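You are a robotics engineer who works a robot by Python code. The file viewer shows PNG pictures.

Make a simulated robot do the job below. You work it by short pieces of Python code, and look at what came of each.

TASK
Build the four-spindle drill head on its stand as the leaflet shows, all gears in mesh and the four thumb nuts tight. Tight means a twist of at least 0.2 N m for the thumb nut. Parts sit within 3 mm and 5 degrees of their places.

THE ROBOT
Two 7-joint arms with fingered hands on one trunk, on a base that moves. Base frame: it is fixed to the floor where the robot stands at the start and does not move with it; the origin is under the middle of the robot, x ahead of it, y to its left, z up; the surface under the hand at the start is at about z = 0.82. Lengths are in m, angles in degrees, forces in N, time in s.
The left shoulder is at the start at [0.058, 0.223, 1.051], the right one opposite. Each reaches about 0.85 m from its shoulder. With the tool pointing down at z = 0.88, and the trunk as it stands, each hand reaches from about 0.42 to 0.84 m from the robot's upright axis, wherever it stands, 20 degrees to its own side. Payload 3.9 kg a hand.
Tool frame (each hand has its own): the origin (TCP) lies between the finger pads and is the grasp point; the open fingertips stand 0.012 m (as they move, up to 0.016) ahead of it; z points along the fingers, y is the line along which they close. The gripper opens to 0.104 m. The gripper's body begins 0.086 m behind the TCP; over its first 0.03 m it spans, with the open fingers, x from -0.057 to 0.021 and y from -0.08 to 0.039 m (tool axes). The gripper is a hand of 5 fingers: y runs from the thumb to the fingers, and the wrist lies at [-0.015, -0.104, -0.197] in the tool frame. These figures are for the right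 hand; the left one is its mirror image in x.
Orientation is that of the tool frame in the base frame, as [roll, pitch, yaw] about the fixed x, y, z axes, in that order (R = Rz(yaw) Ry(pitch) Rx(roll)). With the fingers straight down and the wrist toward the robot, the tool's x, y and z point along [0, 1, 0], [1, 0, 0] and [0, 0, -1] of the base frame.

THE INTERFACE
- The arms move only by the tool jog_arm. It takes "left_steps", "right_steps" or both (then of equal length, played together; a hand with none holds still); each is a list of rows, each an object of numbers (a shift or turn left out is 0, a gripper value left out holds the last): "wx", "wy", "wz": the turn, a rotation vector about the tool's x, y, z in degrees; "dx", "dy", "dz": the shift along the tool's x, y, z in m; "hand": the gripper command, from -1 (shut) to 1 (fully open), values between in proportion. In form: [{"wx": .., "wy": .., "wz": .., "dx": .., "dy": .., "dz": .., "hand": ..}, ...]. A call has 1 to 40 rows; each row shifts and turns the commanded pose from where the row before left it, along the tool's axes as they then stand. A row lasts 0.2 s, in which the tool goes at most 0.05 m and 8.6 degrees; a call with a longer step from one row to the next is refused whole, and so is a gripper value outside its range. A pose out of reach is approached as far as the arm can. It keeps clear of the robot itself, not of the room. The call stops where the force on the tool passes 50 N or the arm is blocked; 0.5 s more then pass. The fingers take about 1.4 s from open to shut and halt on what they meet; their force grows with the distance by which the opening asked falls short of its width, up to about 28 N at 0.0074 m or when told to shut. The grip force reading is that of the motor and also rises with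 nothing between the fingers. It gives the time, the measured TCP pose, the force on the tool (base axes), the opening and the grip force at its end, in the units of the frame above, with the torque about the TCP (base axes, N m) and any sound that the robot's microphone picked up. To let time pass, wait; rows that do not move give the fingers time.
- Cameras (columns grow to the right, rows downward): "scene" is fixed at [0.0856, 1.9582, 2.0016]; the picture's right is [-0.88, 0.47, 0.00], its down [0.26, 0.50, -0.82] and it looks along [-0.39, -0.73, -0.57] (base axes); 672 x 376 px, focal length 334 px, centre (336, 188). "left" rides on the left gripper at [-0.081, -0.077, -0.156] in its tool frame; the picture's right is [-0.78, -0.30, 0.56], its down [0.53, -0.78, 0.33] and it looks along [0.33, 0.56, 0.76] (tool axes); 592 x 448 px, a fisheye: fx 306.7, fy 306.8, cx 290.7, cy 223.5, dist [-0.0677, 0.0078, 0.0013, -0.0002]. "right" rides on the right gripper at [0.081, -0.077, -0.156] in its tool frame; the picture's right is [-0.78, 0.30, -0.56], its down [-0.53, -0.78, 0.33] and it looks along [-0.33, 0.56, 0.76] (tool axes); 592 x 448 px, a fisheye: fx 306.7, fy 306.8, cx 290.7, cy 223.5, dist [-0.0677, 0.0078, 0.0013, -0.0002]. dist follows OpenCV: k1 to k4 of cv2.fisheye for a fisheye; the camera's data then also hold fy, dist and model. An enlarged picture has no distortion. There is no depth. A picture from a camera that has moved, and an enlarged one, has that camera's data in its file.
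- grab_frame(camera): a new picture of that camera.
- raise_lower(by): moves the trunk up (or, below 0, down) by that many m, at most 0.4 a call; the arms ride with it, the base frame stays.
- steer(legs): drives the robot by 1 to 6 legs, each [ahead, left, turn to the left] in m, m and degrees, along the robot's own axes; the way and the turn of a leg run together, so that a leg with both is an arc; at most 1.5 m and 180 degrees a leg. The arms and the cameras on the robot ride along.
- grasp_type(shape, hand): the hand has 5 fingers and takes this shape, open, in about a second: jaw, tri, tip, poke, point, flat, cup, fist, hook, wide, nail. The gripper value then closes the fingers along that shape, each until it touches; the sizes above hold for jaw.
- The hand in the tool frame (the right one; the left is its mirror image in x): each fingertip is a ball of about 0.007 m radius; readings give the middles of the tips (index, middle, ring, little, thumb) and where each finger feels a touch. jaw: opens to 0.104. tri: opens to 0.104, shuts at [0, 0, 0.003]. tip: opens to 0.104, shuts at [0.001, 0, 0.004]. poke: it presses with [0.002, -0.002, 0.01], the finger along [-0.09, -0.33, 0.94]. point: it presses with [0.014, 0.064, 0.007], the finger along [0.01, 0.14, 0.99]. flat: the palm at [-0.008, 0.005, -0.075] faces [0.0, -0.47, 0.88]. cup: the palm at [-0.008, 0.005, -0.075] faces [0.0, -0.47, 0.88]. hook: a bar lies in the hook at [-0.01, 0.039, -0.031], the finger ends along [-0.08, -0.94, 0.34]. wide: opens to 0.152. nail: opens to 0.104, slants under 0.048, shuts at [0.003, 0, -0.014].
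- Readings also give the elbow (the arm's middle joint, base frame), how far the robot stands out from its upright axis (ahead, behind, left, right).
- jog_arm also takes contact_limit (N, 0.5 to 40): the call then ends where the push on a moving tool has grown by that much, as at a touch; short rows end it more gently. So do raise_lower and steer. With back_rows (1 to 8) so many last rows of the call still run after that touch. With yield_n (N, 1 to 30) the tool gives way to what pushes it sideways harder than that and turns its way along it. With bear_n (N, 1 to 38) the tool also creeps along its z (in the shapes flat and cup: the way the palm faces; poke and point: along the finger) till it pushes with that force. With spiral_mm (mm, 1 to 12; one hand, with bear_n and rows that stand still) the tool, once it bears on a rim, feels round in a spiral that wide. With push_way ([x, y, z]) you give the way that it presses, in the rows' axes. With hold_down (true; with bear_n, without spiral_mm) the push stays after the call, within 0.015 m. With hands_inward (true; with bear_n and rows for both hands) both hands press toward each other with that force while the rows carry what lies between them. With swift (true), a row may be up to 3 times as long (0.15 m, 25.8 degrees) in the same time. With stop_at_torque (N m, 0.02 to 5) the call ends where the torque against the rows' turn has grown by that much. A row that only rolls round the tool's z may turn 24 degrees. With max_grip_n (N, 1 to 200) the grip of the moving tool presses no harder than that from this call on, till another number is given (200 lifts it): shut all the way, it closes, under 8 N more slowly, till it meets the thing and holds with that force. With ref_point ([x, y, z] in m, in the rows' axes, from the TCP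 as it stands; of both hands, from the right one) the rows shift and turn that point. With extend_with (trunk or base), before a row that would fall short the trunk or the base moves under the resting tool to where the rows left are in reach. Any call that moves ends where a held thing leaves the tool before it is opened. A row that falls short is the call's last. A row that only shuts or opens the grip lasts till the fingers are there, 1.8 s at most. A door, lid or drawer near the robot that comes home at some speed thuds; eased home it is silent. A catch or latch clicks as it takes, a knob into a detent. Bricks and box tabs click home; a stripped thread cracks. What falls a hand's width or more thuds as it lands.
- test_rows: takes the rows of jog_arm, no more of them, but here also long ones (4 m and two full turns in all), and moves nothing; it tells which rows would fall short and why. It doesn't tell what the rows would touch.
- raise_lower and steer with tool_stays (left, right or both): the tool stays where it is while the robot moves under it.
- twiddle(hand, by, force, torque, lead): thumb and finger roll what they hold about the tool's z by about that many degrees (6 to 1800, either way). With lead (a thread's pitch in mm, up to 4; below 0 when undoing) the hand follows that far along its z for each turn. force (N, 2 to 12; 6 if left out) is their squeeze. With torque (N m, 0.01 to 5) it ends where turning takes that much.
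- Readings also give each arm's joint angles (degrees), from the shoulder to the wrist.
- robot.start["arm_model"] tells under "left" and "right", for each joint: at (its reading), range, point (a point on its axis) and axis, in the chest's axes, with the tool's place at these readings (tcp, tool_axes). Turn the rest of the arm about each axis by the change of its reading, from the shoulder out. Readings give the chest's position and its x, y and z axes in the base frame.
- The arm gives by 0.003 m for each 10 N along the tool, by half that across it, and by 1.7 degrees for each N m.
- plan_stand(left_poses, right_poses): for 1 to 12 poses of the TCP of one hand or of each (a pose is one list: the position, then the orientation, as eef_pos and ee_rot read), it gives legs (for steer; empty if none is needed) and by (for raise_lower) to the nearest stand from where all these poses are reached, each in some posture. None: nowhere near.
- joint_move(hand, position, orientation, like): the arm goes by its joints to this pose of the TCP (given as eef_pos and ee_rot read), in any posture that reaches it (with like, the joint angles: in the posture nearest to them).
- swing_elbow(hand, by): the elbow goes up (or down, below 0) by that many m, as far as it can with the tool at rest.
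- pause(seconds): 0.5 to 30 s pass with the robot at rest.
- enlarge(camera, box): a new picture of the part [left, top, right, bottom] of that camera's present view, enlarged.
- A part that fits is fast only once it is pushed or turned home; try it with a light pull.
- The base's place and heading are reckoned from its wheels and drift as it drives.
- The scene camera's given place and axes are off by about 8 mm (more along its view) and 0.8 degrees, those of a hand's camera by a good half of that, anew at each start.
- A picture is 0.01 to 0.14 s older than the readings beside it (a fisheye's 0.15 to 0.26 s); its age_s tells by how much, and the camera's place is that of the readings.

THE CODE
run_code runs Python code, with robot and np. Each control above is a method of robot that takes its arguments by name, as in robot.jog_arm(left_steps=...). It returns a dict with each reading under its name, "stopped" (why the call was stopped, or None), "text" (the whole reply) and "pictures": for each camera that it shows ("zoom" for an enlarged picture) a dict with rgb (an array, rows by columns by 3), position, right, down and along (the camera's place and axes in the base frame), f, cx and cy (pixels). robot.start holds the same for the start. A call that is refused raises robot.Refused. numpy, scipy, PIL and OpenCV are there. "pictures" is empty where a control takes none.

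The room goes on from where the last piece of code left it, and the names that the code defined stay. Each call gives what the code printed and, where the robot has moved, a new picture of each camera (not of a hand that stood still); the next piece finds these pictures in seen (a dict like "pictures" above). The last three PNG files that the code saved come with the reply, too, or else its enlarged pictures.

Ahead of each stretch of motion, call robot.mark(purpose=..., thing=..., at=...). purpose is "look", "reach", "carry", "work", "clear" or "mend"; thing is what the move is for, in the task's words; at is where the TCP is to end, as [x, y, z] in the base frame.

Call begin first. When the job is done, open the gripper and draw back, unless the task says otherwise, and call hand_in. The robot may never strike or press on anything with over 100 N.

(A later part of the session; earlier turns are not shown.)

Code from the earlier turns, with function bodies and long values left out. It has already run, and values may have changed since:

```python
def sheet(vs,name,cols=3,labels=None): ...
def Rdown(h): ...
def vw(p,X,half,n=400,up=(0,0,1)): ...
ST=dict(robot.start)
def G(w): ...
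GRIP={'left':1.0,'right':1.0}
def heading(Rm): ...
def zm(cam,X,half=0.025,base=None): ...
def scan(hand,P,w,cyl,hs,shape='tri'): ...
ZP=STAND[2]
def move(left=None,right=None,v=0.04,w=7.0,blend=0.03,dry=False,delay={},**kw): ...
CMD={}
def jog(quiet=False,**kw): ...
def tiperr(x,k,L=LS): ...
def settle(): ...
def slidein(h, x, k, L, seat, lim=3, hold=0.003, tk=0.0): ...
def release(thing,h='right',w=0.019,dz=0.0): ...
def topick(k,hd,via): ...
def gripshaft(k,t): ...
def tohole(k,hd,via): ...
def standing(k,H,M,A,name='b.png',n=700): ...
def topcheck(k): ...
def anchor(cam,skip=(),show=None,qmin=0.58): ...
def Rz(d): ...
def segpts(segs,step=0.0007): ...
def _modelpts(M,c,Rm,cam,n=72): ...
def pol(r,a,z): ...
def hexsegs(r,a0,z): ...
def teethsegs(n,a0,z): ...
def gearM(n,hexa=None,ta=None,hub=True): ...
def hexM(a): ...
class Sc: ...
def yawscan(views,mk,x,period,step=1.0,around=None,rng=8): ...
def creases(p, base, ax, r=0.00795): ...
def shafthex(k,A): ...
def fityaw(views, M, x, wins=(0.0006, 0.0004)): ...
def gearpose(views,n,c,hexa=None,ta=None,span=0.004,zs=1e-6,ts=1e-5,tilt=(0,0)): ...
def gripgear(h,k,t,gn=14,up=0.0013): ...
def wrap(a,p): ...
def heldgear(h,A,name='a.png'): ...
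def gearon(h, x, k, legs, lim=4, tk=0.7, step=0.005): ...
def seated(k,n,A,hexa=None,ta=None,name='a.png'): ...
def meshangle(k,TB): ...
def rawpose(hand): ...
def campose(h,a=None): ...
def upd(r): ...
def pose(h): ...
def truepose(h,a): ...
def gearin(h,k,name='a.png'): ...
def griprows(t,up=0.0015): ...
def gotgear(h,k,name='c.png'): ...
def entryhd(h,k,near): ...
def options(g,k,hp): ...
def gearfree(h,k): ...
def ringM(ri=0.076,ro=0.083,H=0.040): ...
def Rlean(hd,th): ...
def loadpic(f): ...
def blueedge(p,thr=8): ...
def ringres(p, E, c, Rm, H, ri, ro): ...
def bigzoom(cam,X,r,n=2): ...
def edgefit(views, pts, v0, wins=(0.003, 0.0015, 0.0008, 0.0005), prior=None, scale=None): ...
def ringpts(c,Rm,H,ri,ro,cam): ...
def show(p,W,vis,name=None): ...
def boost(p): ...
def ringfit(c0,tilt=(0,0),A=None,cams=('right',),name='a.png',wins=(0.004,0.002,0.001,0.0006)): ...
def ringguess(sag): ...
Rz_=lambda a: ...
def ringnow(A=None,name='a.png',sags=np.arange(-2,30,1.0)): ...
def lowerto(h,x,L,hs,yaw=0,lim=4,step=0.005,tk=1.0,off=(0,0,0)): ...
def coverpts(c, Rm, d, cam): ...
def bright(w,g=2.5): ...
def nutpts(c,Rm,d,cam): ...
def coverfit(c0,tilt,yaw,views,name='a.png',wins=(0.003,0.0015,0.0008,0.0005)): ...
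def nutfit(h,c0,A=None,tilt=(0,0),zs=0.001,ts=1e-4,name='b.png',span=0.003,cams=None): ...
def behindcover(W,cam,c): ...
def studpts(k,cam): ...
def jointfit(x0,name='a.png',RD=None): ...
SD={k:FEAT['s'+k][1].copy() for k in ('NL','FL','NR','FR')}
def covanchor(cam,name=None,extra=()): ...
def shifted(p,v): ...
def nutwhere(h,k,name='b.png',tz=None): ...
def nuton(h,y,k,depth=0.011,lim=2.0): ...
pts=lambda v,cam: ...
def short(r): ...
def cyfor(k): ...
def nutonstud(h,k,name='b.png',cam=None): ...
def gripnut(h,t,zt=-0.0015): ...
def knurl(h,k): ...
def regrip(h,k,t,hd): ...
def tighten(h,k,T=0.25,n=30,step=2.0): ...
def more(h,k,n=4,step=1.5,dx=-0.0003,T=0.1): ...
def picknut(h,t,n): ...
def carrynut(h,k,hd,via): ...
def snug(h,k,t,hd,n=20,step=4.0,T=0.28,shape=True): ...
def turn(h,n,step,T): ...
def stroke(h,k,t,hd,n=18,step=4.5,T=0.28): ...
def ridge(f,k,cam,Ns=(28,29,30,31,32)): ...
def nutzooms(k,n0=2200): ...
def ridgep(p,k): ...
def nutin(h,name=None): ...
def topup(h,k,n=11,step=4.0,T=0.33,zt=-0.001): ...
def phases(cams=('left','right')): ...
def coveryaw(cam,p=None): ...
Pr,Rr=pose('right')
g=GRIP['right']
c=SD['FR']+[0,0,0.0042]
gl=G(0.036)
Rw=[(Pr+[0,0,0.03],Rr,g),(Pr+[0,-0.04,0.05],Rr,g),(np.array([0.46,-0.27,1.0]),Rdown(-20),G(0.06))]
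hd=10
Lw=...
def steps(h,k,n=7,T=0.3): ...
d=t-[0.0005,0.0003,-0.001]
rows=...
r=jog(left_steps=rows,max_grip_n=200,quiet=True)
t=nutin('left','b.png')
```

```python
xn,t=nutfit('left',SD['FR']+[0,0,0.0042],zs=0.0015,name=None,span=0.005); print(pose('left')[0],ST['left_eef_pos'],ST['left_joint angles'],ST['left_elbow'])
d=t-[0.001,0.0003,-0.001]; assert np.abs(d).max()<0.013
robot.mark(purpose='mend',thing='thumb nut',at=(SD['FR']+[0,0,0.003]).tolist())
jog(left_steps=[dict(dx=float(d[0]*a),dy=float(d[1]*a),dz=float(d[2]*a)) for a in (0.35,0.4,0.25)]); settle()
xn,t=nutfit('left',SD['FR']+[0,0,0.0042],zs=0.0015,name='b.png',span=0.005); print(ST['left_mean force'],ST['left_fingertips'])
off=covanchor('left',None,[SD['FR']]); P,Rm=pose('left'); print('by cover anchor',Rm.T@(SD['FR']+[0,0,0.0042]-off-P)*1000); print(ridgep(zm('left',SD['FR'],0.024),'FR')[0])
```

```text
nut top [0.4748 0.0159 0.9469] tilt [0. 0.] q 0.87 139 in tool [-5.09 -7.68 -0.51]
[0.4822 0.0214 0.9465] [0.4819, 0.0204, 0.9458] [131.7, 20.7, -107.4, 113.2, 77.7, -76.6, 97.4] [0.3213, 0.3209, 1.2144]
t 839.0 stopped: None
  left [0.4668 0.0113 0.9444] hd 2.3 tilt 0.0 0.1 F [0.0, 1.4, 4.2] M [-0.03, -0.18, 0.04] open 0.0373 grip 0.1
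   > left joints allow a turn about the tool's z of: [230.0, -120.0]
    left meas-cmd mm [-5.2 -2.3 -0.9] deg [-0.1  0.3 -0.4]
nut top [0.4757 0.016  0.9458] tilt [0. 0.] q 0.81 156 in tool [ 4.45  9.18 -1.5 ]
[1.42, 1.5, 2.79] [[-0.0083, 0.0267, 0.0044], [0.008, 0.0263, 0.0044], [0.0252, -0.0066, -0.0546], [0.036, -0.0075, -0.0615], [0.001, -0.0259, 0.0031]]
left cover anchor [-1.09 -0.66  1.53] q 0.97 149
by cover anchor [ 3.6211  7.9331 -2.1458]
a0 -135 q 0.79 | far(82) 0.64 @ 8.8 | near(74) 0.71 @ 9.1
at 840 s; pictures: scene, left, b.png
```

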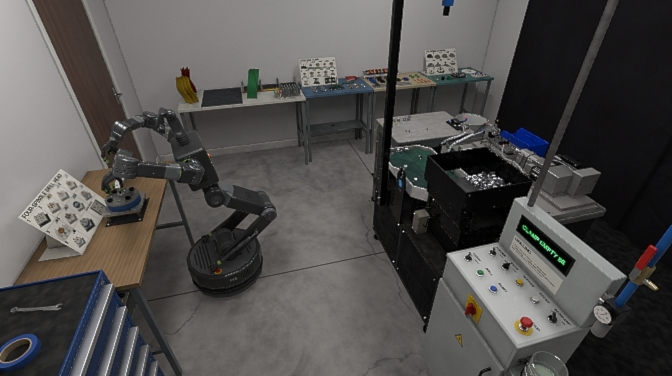

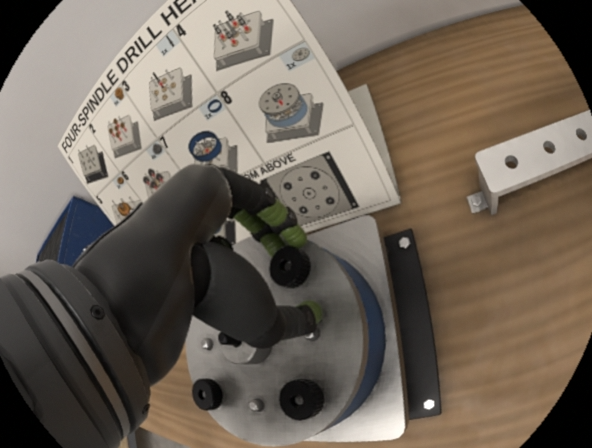

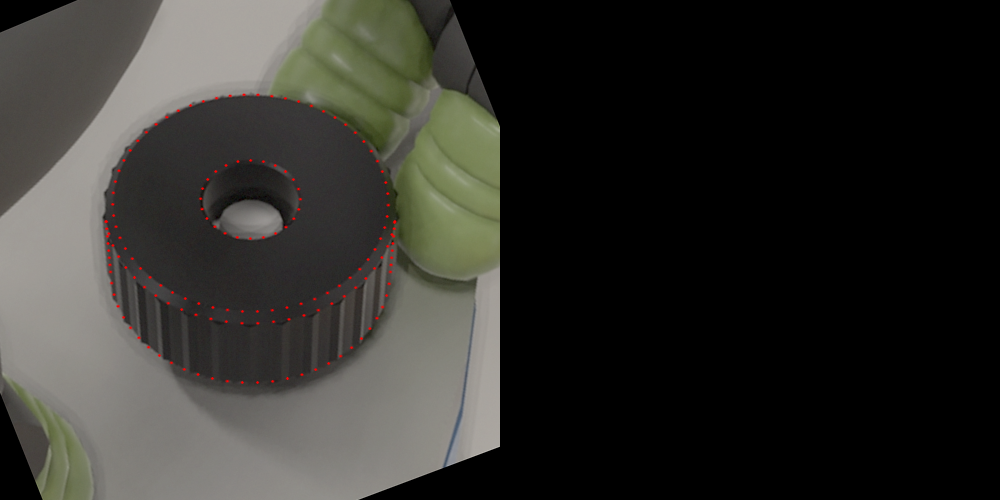

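```python
print(pose('left'))
x,t=nutfit('left',SD['FR']+[0,0,0.0042],zs=0.0015,span=0.005)
print(x,t)
```

```text
(array([0.4667, 0.0112, 0.9444]), array([[-0.0387,  0.9992, -0.0012],
       [ 0.9992,  0.0387,  0.0014],
       [ 0.0015, -0.0011, -1.    ]]))
nut top [0.4757 0.0159 0.9459] tilt [0. 0.] q 0.81 156 in tool [ 4.42  9.14 -1.57]
[0.4757 0.0159 0.9459 0.     0.    ] [ 0.0044  0.0091 -0.0016]
at 840 s; pictures: b.png
```

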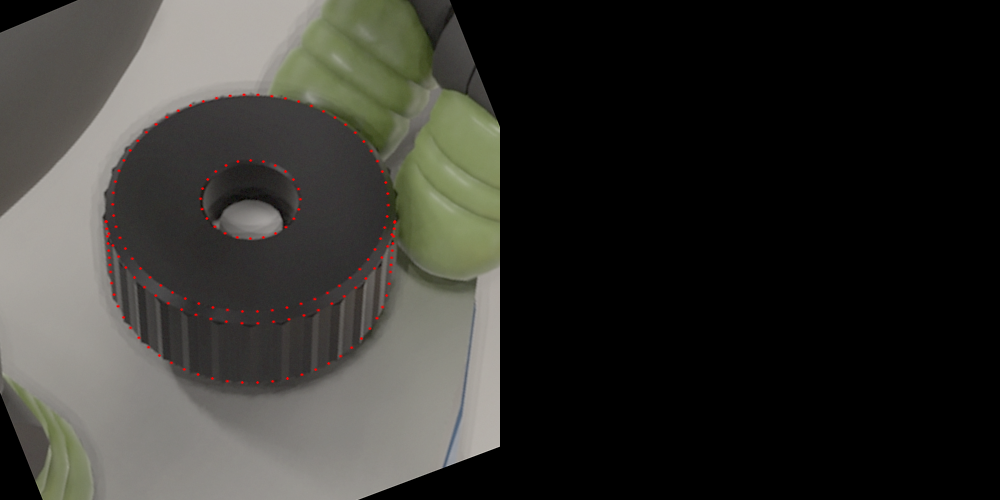

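```python
CMD.clear()
P,Rm=pose('left')
d=np.array([0.003,0.008,-0.001])
robot.mark(purpose='mend',thing='thumb nut',at=(P+Rm@d).tolist())
jog(left_steps=[dict(dx=0.0015,dy=0.004,dz=-0.0005)]*2+[dict(dx=0.0)],quiet=True)
r=settle(); print(r['left_mean force'],r['left_touch'],r['left_moment'],r['left_opening'])
print(pose('left')[0])
x,t=nutfit('left',SD['FR']+[0,0,0.0042],zs=0.0015,span=0.005)
phases(('left',))
```

```text
left meas-cmd mm [-1.9 -2.6 -0.1] deg [ 0.1  0.1 -0.1]
Traceback (most recent call last):
  File "code200", line 6, in <module>
    r=settle(); print(r['left_mean force'],r['left_touch'],r['left_moment'],r['left_opening'])
                                           ~^^^^^^^^^^^^^^
KeyError: 'left_touch'
at 842 s; pictures: scene, left
```

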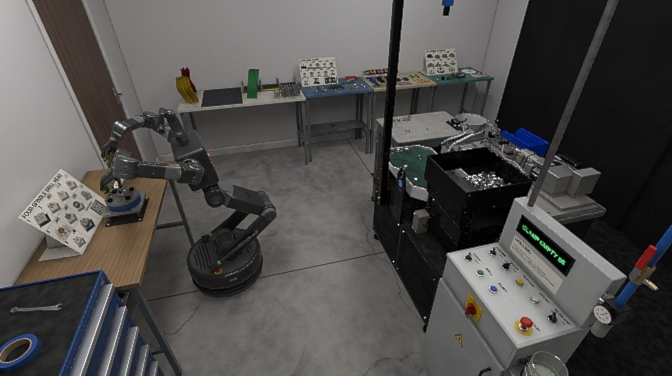

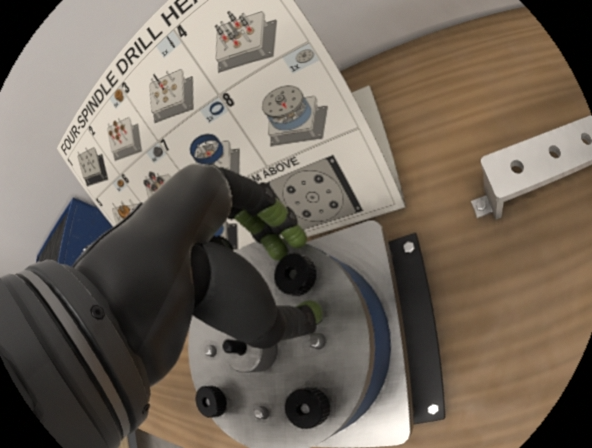

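```python
print(ST['left_mean force'],ST['left_moment'],ST['left_opening'])
print(pose('left')[0], CMD['left'][0])
x,t=nutfit('left',SD['FR']+[0,0,0.0042],zs=0.0015,span=0.005)
phases(('left',))
print({k:v for k,v in ST.items() if k.startswith('left')})
```

```text
[-0.04, 0.1, 0.02] [-0.02, 0.03, 0.02] 0.0368
[0.4726 0.0117 0.9453] [0.4746 0.0145 0.9453]
nut top [0.4748 0.0145 0.9468] tilt [0. 0.] q 0.85 156 in tool [ 2.65  2.25 -1.44]
841.7 NL left a0 -94 q 0.82 | far(154) 0.45 @ 12.0 | near(74) 0.34 @ 6.0
841.7 NR left a0 -87 q 0.80 | far(154) 0.54 @ 2.9 | near(74) 0.65 @ 3.0
841.7 FR left a0 -133 q 0.85 | far(96) 0.51 @ 7.8 | near(63) 0.61 @ 8.6
{'left_eef_pos': [0.4723, 0.0128, 0.9449], 'left_ee_rot': [-179.8, -0.1, 92.3], 'left_force': [-0.2, 0.2, 0.5], 'left_moment': [-0.02, 0.03, 0.02], 'left_opening': 0.0368, 'left_gripper_force': 0.2, 'left_shape': 'tri', 'left_fingertips': [[-0.0083, 0.0267, 0.0044], [0.0082, 0.0245, 0.0039], [0.0252, -0.0066, -0.0546], [0.0363, -0.0078, -0.0614], [0.001, -0.0259, 0.0031]], 'left_joint angles': [131.4, 19.9, -106.3, 113.8, 78.4, -77.0, 97.8], 'left_elbow': [0.3256, 0.3158, 1.2141], "left joints allow a turn about the tool's z of": [230.0, -120.0], 'left_touch': [None, None, None, None, [-0.002, -0.0209, 0.0024]], 'left_mean force': [-0.04, 0.1, 0.02]}
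at 842 s; pictures: b.png
```

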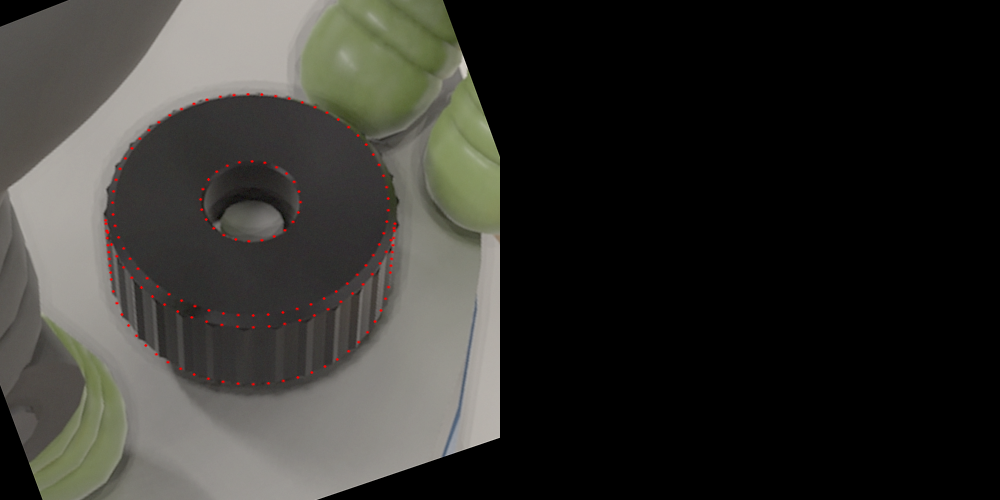

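```python
CMD.clear()
P,Rm=pose('left')
d=np.array([0.0016,0.0019,-0.0003])
robot.mark(purpose='reach',thing='thumb nut',at=(P+Rm@d).tolist())
jog(left_steps=[dict(dx=float(d[0]),dy=float(d[1]),dz=float(d[2]))],quiet=True)
r=settle(); print(r['left_mean force'],r.get('left_touch'),r['left_moment'],r['left_opening'])
print(pose('left')[0])
x,t=nutfit('left',SD['FR']+[0,0,0.0042],zs=0.0015,span=0.005)
```

```text
left meas-cmd mm [-0.2  1.8  1.2] deg [-0.   0.1  0.1]
[-0.01, -0.08, -0.37] None [-0.01, -0.01, 0.02] 0.0368
[0.4744 0.015  0.9466]
nut top [0.4747 0.0157 0.9471] tilt [0. 0.] q 0.85 156 in tool [ 0.66  0.36 -0.55]
at 843 s; pictures: scene, b.png
```

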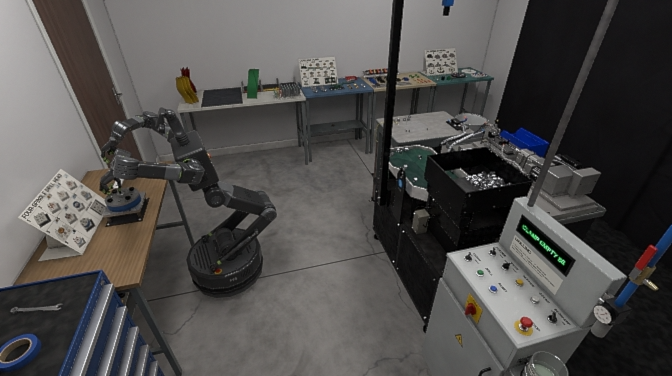

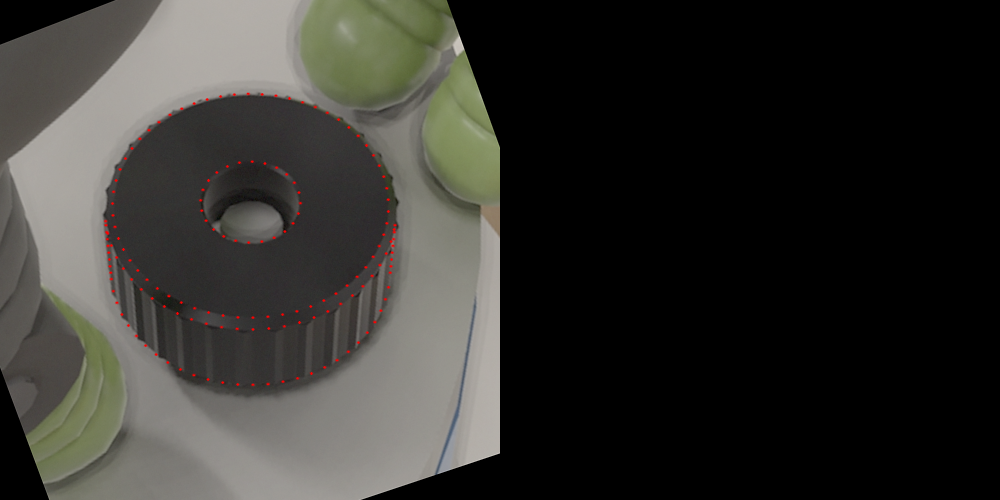

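```python
CMD.clear()
robot.mark(purpose='work',thing='thumb nut',at=pose('left')[0].tolist())
r=jog(left_steps=[dict(hand=-1.0),dict(dx=0.0),dict(dx=0.0)],max_grip_n=24,quiet=True)
r=settle(); print(r['left_mean force'],r.get('left_touch'),r['left_moment'],r['left_opening'],r['left_gripper_force'])
print(pose('left')[0])
x,t=nutfit('left',SD['FR']+[0,0,0.0042],zs=0.0015,span=0.005)
print(ridgep(zm('left',SD['FR'],0.024),'FR')[0])
```

```text
left meas-cmd mm [-0.3 -0.7 -1.1] deg [-0.   0.1 -0.2]
[0.54, -1.05, -0.04] [[-0.0055, 0.011, 0.0039], [0.0075, 0.0114, 0.0026], None, None, [-0.0001, -0.0132, 0.0029]] [0.03, -0.02, 0.0] 0.017 17.1
[0.4742 0.0144 0.9456]
nut top [0.4747 0.0158 0.9455] tilt [ 0. -0.] q 0.81 131 in tool [1.37 0.56 0.02]
a0 -133 q 0.82 | far(70) 0.64 @ 9.6 | near(48) 0.57 @ 8.6
at 845 s; pictures: scene, left, b.png
```

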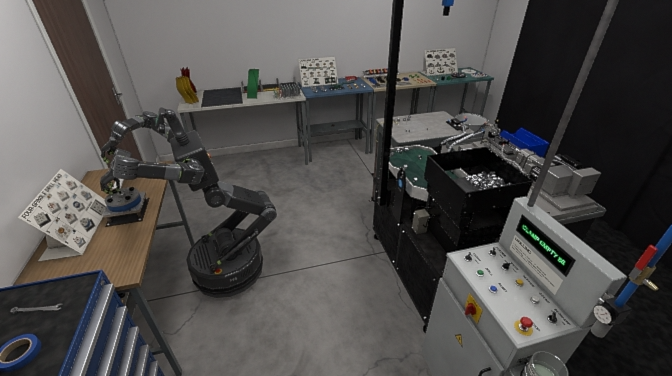

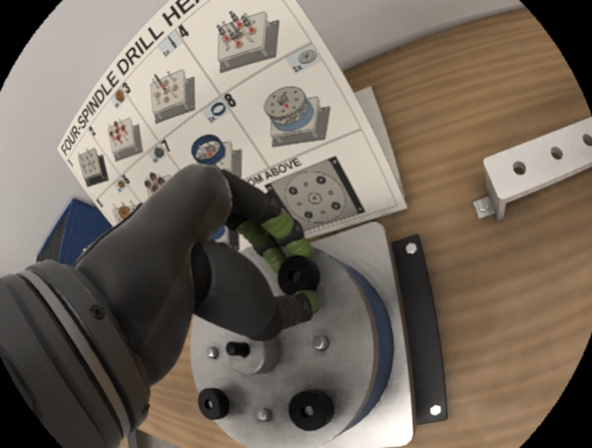

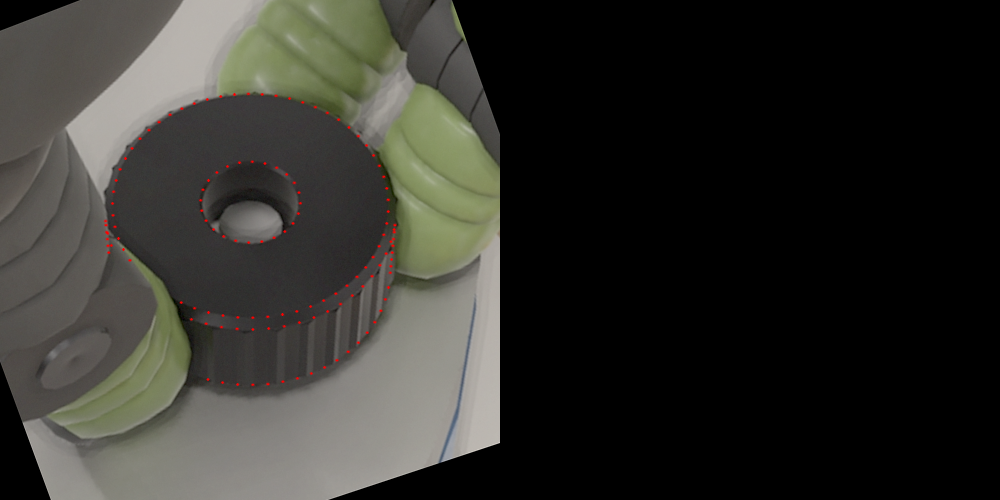

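```python
def steps2(h,k,n=7,T=0.3,**kw):
    L=[]
    for i in range(n):
        r=upd(robot.jog_arm(**{h+'_steps':[dict(wz=4.0)]*2},**kw)); m1=r[h+'_moment'][2]; r=settle(); m2=r[h+'_moment'][2]
        L.append((8*(i+1),m1,m2,r[h+'_opening'],r[h+'_gripper_force'],r[h+'_mean force'],r.get(h+'_touch'),zm(h,SD[k],0.024)))
        if (m1+m2)/2>T or np.hypot(*r[h+'_mean force'][:2])>6: break
    CMD.clear()
    for a,m1,m2,w,g,F,tc_,p in L: print(a,m1,m2,w,g,F,tc_,ridgep(p,k)[0])
robot.mark(purpose='work',thing='thumb nut',at=pose('left')[0].tolist())
steps2('left','FR',n=6,T=0.3)
print(heading(pose('left')[1]))
```

```text
8 0.03 0.02 0.0161 17.1 [0.88, -0.26, 0.17] [[-0.0072, 0.0113, 0.004], [0.0073, 0.0101, 0.0043], None, None, [0.0003, -0.0138, 0.0035]] a0 -141 q 0.84 | far(61) 0.55 @ 3.7 | near(48) 0.51 @ 3.6
16 0.05 0.02 0.0165 17.1 [-0.81, -1.5, -0.12] [[-0.0063, 0.011, 0.0036], [0.007, 0.0102, 0.0037], None, None, [0.0, -0.0134, 0.0021]] a0 -149 q 0.75 | far(64) 0.57 @ 7.1 | near(49) 0.59 @ 6.9
24 0.03 0.04 0.0151 24.4 [0.7, -2.22, 0.07] [[-0.0074, 0.0109, 0.0036], [0.0067, 0.0095, 0.0037], None, None, [-0.0013, -0.0146, 0.0037]] a0 -157 q 0.75 | far(61) 0.61 @ 0.7 | near(55) 0.69 @ 0.5
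32 -0.01 -0.04 0.0142 17.7 [-1.69, -1.22, 0.68] [[-0.0068, 0.0108, 0.0038], [0.0078, 0.0101, 0.0043], None, None, [-0.0001, -0.014, 0.003]] a0 -165 q 0.85 | far(62) 0.53 @ 1.7 | near(53) 0.70 @ 2.1
40 -0.01 0.01 0.0152 16.9 [-2.0, -0.76, 0.86] [[-0.0057, 0.0109, 0.0046], [0.0067, 0.0102, 0.0037], None, None, [-0.0009, -0.0141, 0.0034]] a0 -173 q 0.85 | far(58) 0.64 @ 0.3 | near(52) 0.71 @ 11.8
48 0.03 0.05 0.0146 23.9 [-2.25, -0.23, -0.52] [[-0.0067, 0.0107, 0.004], [0.0061, 0.0098, 0.0044], None, None, [-0.0004, -0.0135, 0.0031]] a0 178 q 0.80 | far(60) 0.55 @ 1.2 | near(54) 0.72 @ 11.9
-46.08137492648813
at 855 s; pictures: scene, left, 3115_zoom.png, 3119_zoom.png, 3123_zoom.png
```

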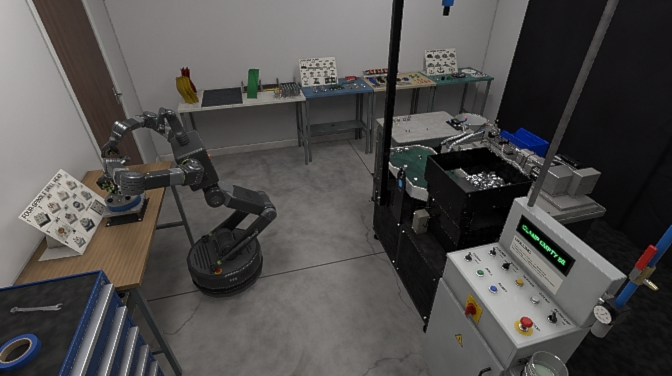

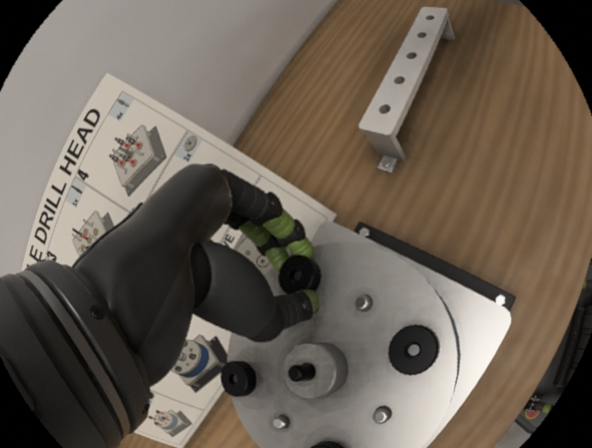

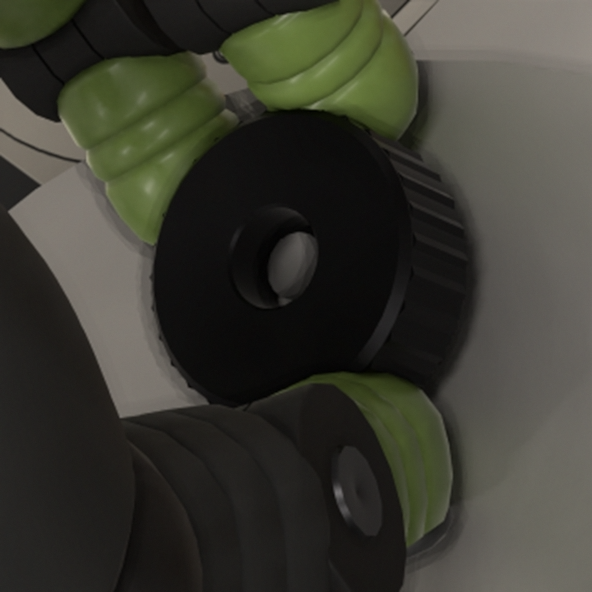

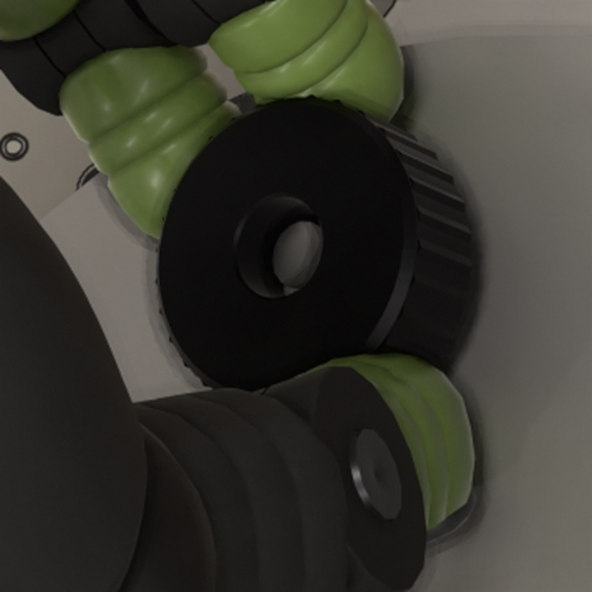

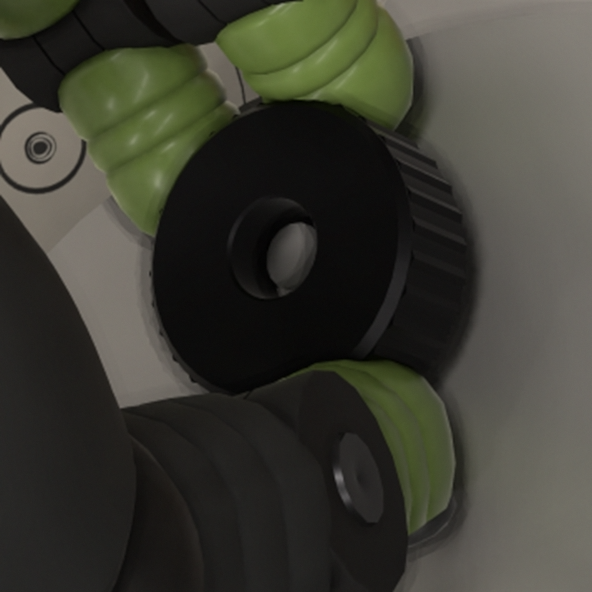

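```python
print({k:v for k,v in ST.items() if k.startswith('left')})
P,Rm=pose('left')
try:
    print(scan('left',P,0.036,cyfor('FR'),list(range(40,-141,-10)),'tri'))
    print(scan('left',P,0.017,cyfor('FR'),list(range(40,-141,-10)),'tri'))
except Exception as e: print(e)
print(robot.test_rows(left_steps=[dict(wz=8.0)]*10)['text'])
x,t=nutfit('left',SD['FR']+[0,0,0.0042],zs=0.0015,span=0.005)
```

```text
{'left_eef_pos': [0.4759, 0.0135, 0.9449], 'left_ee_rot': [-179.9, 0.2, 44.1], 'left_force': [-2.4, 0.1, -0.8], 'left_moment': [-0.02, 0.0, 0.05], 'left_opening': 0.0146, 'left_gripper_force': 23.9, 'left_shape': 'tri', 'left_fingertips': [[-0.0098, 0.0139, 0.0038], [0.0086, 0.0147, 0.004], [0.0251, -0.0038, -0.0663], [0.0378, -0.0061, -0.0717], [-0.0003, -0.0188, 0.0033]], 'left_joint angles': [124.0, 33.5, -102.1, 112.0, 88.1, -53.0, 37.7], 'left_elbow': [0.3168, 0.3884, 1.1671], "left joints allow a turn about the tool's z of": [180.0, -170.0], 'left_touch': [[-0.0067, 0.0107, 0.004], [0.0061, 0.0098, 0.0044], None, None, [-0.0004, -0.0135, 0.0031]], 'left_mean force': [-2.25, -0.23, -0.52]}
left 40:8 30:12 20:14 10:11 0:8 -10:8 -20:9 -30:12 -40:9 -50:6 -60:6 -70:7 -80:10 -90:11 -100:9 -110:8 -120:9 -130:12 -140:14
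None
left 40:12 30:15 20:18 10:16 0:14 -10:14 -20:15 -30:16 -40:15 -50:13 -60:13 -70:13 -80:15 -90:16 -100:15 -110:14 -120:15 -130:17 -140:17
None
every row is in reach
left fingertips at the last pose, as now bent (base frame): [[0.458, 0.008, 0.941], [0.472, -0.002, 0.941], [0.497, 0.002, 1.011], [0.508, -0.003, 1.016], [0.485, 0.029, 0.942]]
nut top [0.475  0.0118 0.9469] tilt [-0.  0.] q 0.80 133 in tool [ 0.33  0.11 -0.36]
at 855 s; pictures: scene, b.png
```

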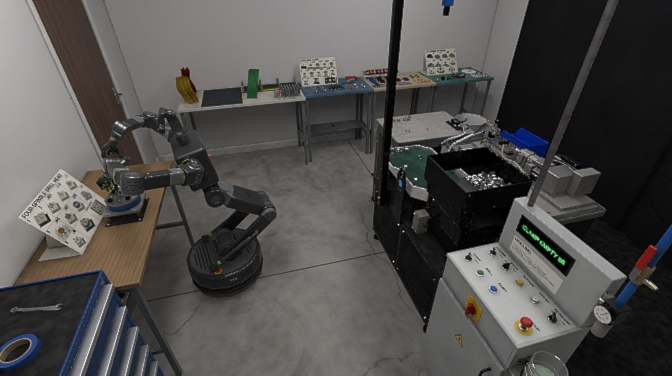

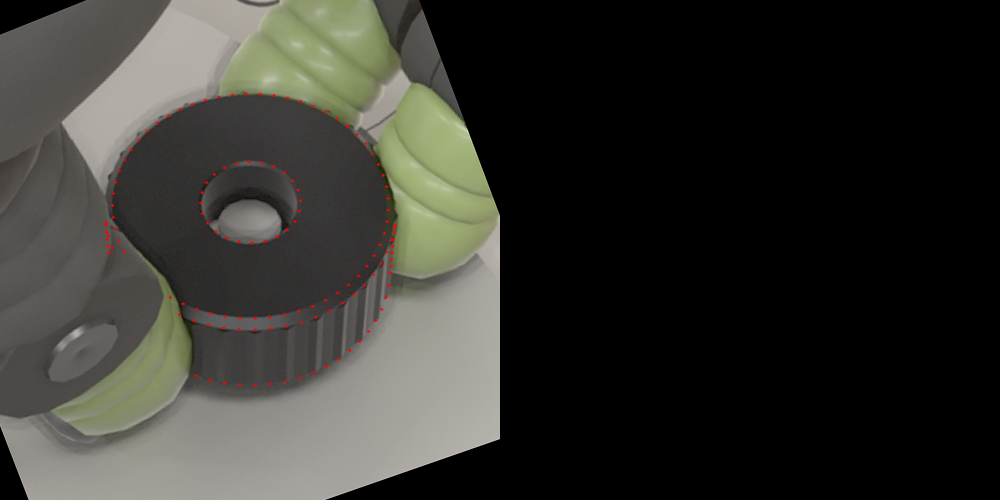

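```python
robot.mark(purpose='work',thing='thumb nut',at=pose('left')[0].tolist())
steps2('left','FR',n=6,T=0.29)
print(heading(pose('left')[1]))
```

```text
8 0.01 0.05 0.0153 20.2 [-0.51, -1.29, -0.03] [[-0.0062, 0.0106, 0.0043], [0.0065, 0.01, 0.0034], None, None, [0.0003, -0.0137, 0.003]] a0 171 q 0.83 | far(66) 0.56 @ 5.5 | near(55) 0.71 @ 4.5
16 0.02 0.0 0.0159 17.1 [-0.41, -0.84, -0.18] [[-0.0062, 0.0114, 0.004], [0.0072, 0.01, 0.0041], None, None, [-0.0002, -0.0139, 0.0028]] a0 163 q 0.83 | far(63) 0.59 @ 11.3 | near(53) 0.72 @ 10.4
24 0.05 0.06 0.0143 23.5 [0.15, -2.08, -0.17] [[-0.0068, 0.0105, 0.0042], [0.0057, 0.0112, 0.0038], None, None, [-0.0012, -0.0134, 0.0026]] a0 154 q 0.82 | far(60) 0.53 @ 1.4 | near(54) 0.72 @ 0.1
32 0.11 0.09 0.0145 24.2 [-1.29, -1.92, 0.13] [[-0.007, 0.0112, 0.0051], [0.0061, 0.011, 0.0042], None, None, [0.0003, -0.0122, 0.0029]] a0 146 q 0.88 | far(60) 0.30 @ 10.5 | near(51) 0.72 @ 7.2
40 0.11 0.1 0.0145 23.5 [0.28, -1.78, 0.28] [[-0.0072, 0.0115, 0.0049], [0.0062, 0.0112, 0.004], None, None, [-0.001, -0.0119, 0.0031]] a0 138 q 0.84 | far(59) 0.65 @ 2.4 | near(49) 0.72 @ 1.4
48 0.11 0.14 0.0147 24.3 [0.59, -2.35, 0.78] [[-0.0065, 0.0124, 0.0056], [0.0067, 0.0112, 0.0046], None, None, [-0.0016, -0.0131, 0.0027]] a0 130 q 0.84 | far(59) 0.38 @ 11.9 | near(45) 0.71 @ 9.6
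-93.98061986003631
at 863 s; pictures: scene, left, 3146_zoom.png, 3150_zoom.png, 3154_zoom.png
```

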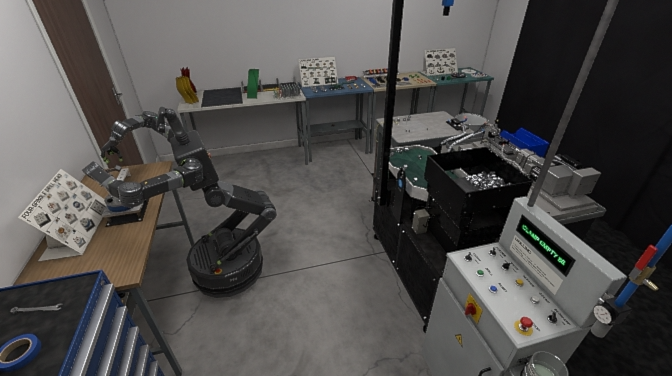

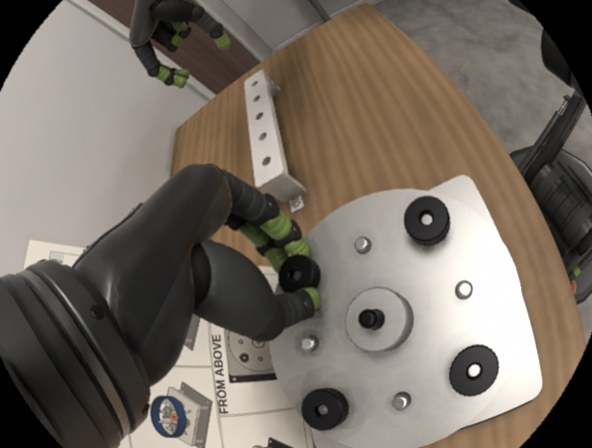

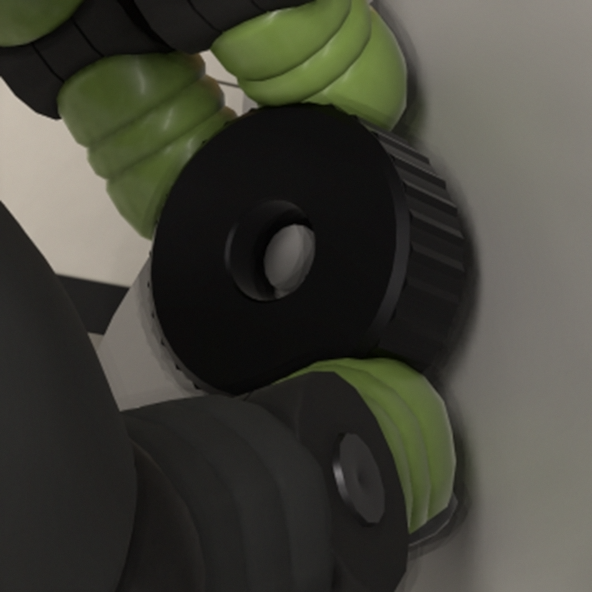

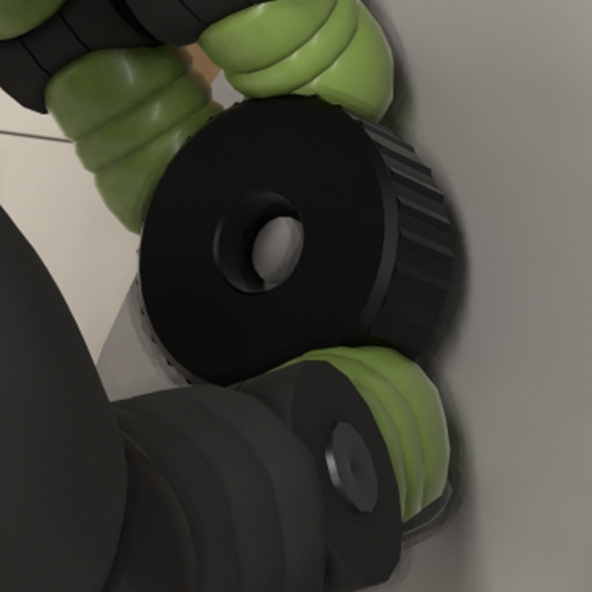

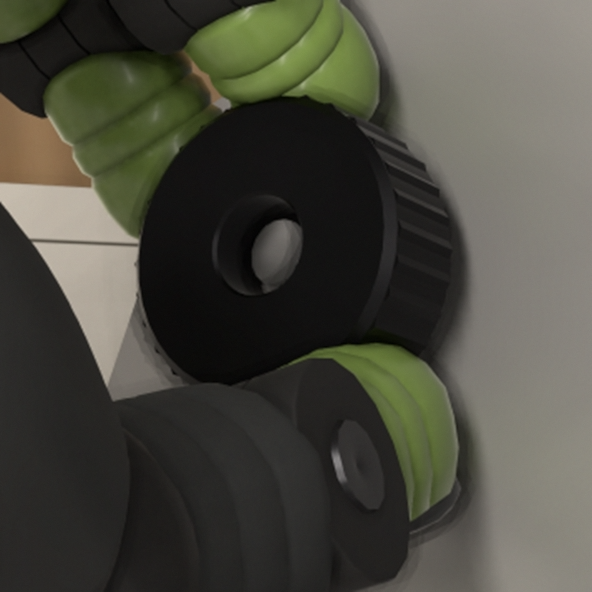

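```python
print({k:v for k,v in ST.items() if k.startswith('left')})
print(robot.test_rows(left_steps=[dict(wz=8.0)]*6)['text'])
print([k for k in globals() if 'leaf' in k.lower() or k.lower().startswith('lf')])
z=robot.enlarge(camera='scene',box=[0,100,220,290])
from PIL import Image
Image.fromarray(z['pictures']['zoom']['rgb']).save('a.png')
z=robot.grab_frame(camera='right')
Image.fromarray(z['pictures']['right']['rgb']).save('c.png')
x,t=nutfit('left',SD['FR']+[0,0,0.0042],zs=0.0015,span=0.005)
```

```text
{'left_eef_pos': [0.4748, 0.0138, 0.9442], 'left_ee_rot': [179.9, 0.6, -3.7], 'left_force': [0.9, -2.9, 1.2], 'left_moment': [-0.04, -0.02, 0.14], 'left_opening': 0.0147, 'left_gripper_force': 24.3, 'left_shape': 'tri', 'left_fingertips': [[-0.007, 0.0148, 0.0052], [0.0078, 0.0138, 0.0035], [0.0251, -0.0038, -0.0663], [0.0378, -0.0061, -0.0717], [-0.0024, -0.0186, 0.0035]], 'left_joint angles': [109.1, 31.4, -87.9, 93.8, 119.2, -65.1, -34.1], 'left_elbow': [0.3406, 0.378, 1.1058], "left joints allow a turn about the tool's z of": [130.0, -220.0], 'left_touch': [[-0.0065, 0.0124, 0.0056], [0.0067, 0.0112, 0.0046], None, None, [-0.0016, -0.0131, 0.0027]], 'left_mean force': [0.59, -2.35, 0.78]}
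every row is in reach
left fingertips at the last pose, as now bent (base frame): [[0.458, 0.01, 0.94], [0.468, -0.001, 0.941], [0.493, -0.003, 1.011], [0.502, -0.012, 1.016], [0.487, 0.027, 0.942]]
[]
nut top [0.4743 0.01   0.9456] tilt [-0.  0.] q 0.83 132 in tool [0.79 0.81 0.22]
at 863 s; pictures: scene, a.png, c.png, b.png
```

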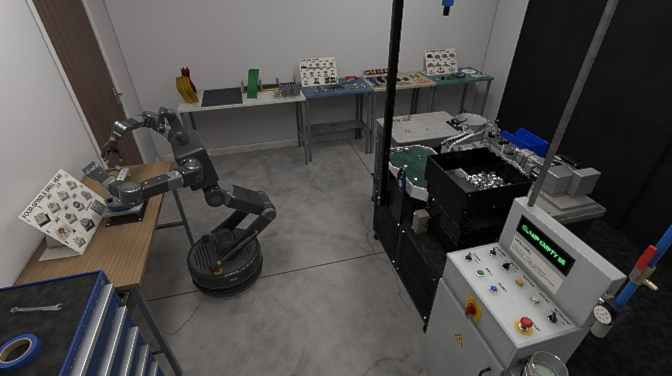

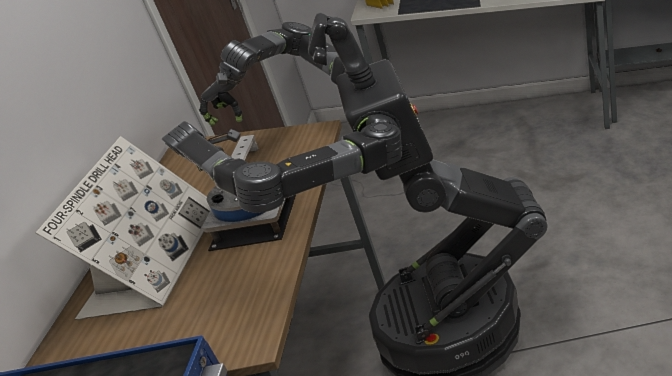

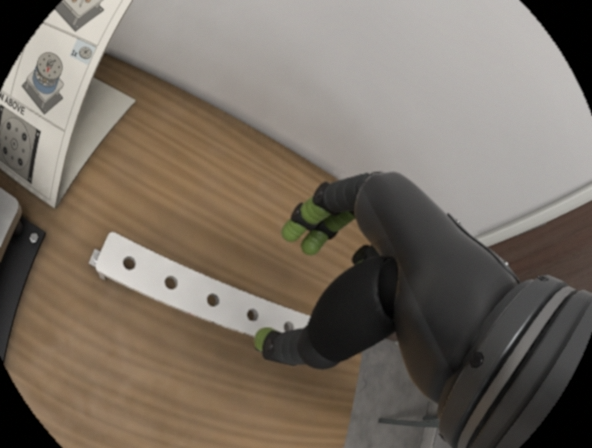

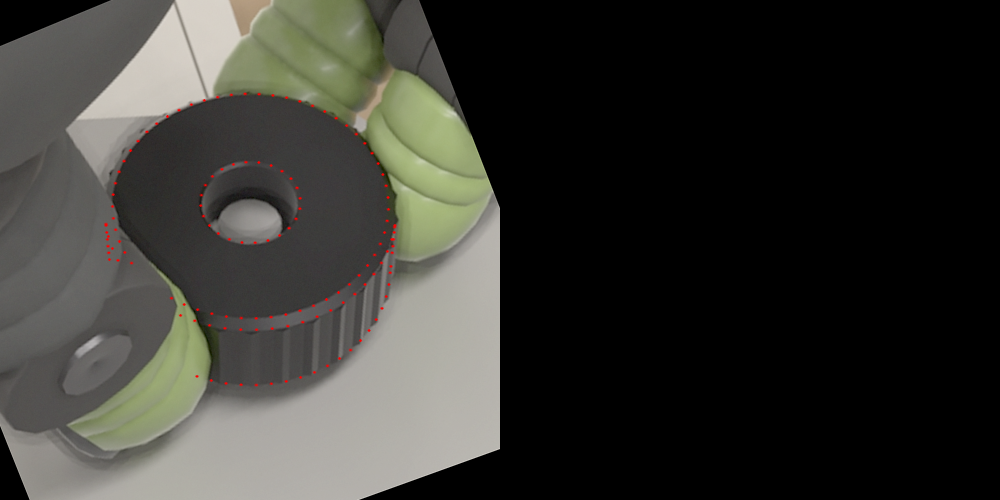

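```python
CMD.clear()
P,Rm=pose('left')
robot.mark(purpose='work',thing='thumb nut',at=P.tolist())
r=jog(left_steps=[dict(hand=G(0.037))]+[dict(wz=-4.0),dict(wz=-7.0)]+[dict(wz=-8.0)]*5+[dict(wz=-5.0)],quiet=True)
r=settle(); print(r['left_mean force'],r.get('left_touch'),r['left_moment'],r['left_opening'],heading(pose('left')[1]))
print(pose('left')[0])
x,t=nutfit('left',SD['FR']+[0,0,0.0042],zs=0.0015,span=0.005)
phases(('left',))
```

```text
left meas-cmd mm [ 1.5  2.5 -0.1] deg [ 0.  -0.5 -0.1]
[0.11, 0.4, 0.32] None [0.01, -0.02, 0.01] 0.0373 -38.136093246063574
[0.4753 0.013  0.9457]
nut top [0.476  0.0133 0.9462] tilt [-0.  0.] q 0.91 154 in tool [ 0.7   0.4  -0.51]
866.5 FL left a0 -143 q 0.84 | far(126) 0.28 @ 7.7 | near(74) 0.44 @ 0.6
866.5 NR left a0 -130 q 0.82 | far(154) 0.63 @ 10.5 | near(74) 0.18 @ 5.5
866.5 FR left a0 -174 q 0.88 | far(104) 0.59 @ 11.3 | near(70) 0.68 @ 10.4
at 866 s; pictures: scene, left, b.png
```

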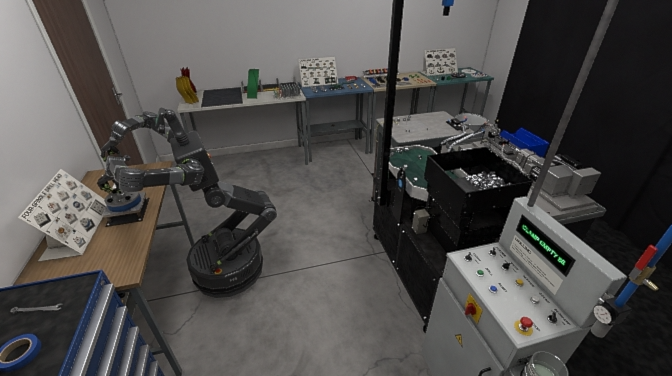

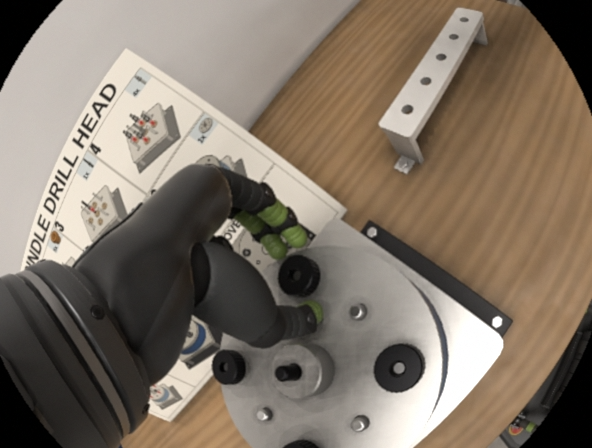

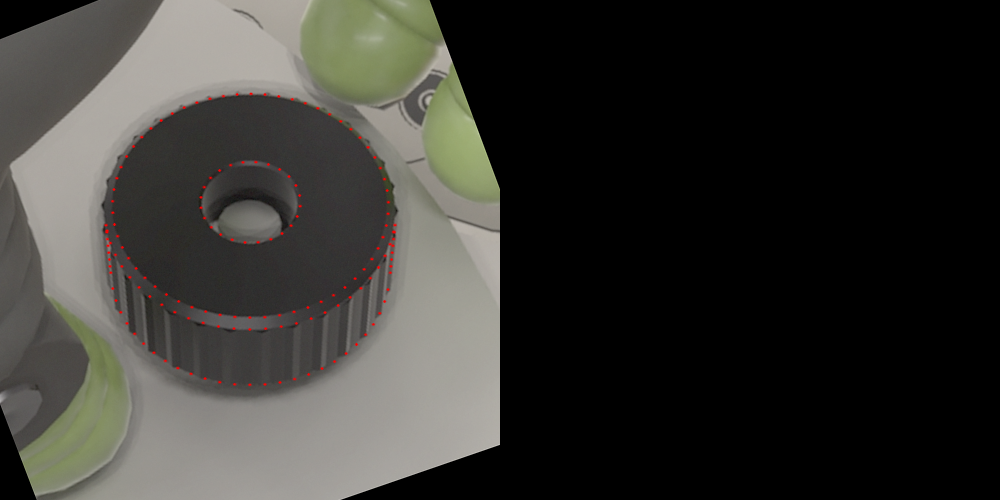

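```python
for i in range(2):
    for k in ('NR','FL','FR'):
        p=zm('left',SD[k],0.024); print(k,ridgep(p,k)[0])
p=zm('left',SD['NR'],0.024)
sheet([vw(bright(p,2.2),SD['NR']+[0,0,0.002],0.02,700),vw(bright(zm('left',SD['FL'],0.024),2.2),SD['FL']+[0,0,0.002],0.02,700)],'a.png',2)
```

```text
NR a0 -130 q 0.83 | far(154) 0.62 @ 10.5 | near(74) 0.22 @ 5.9
FL a0 -143 q 0.83 | far(127) 0.27 @ 7.7 | near(74) 0.37 @ 0.4
FR a0 -174 q 0.87 | far(101) 0.58 @ 11.0 | near(73) 0.70 @ 10.3
NR a0 -130 q 0.82 | far(154) 0.63 @ 10.4 | near(74) 0.30 @ 5.5
FL a0 -143 q 0.83 | far(125) 0.29 @ 7.6 | near(74) 0.44 @ 0.4
FR a0 -174 q 0.88 | far(103) 0.58 @ 11.2 | near(70) 0.68 @ 10.3
at 866 s; pictures: a.png
```

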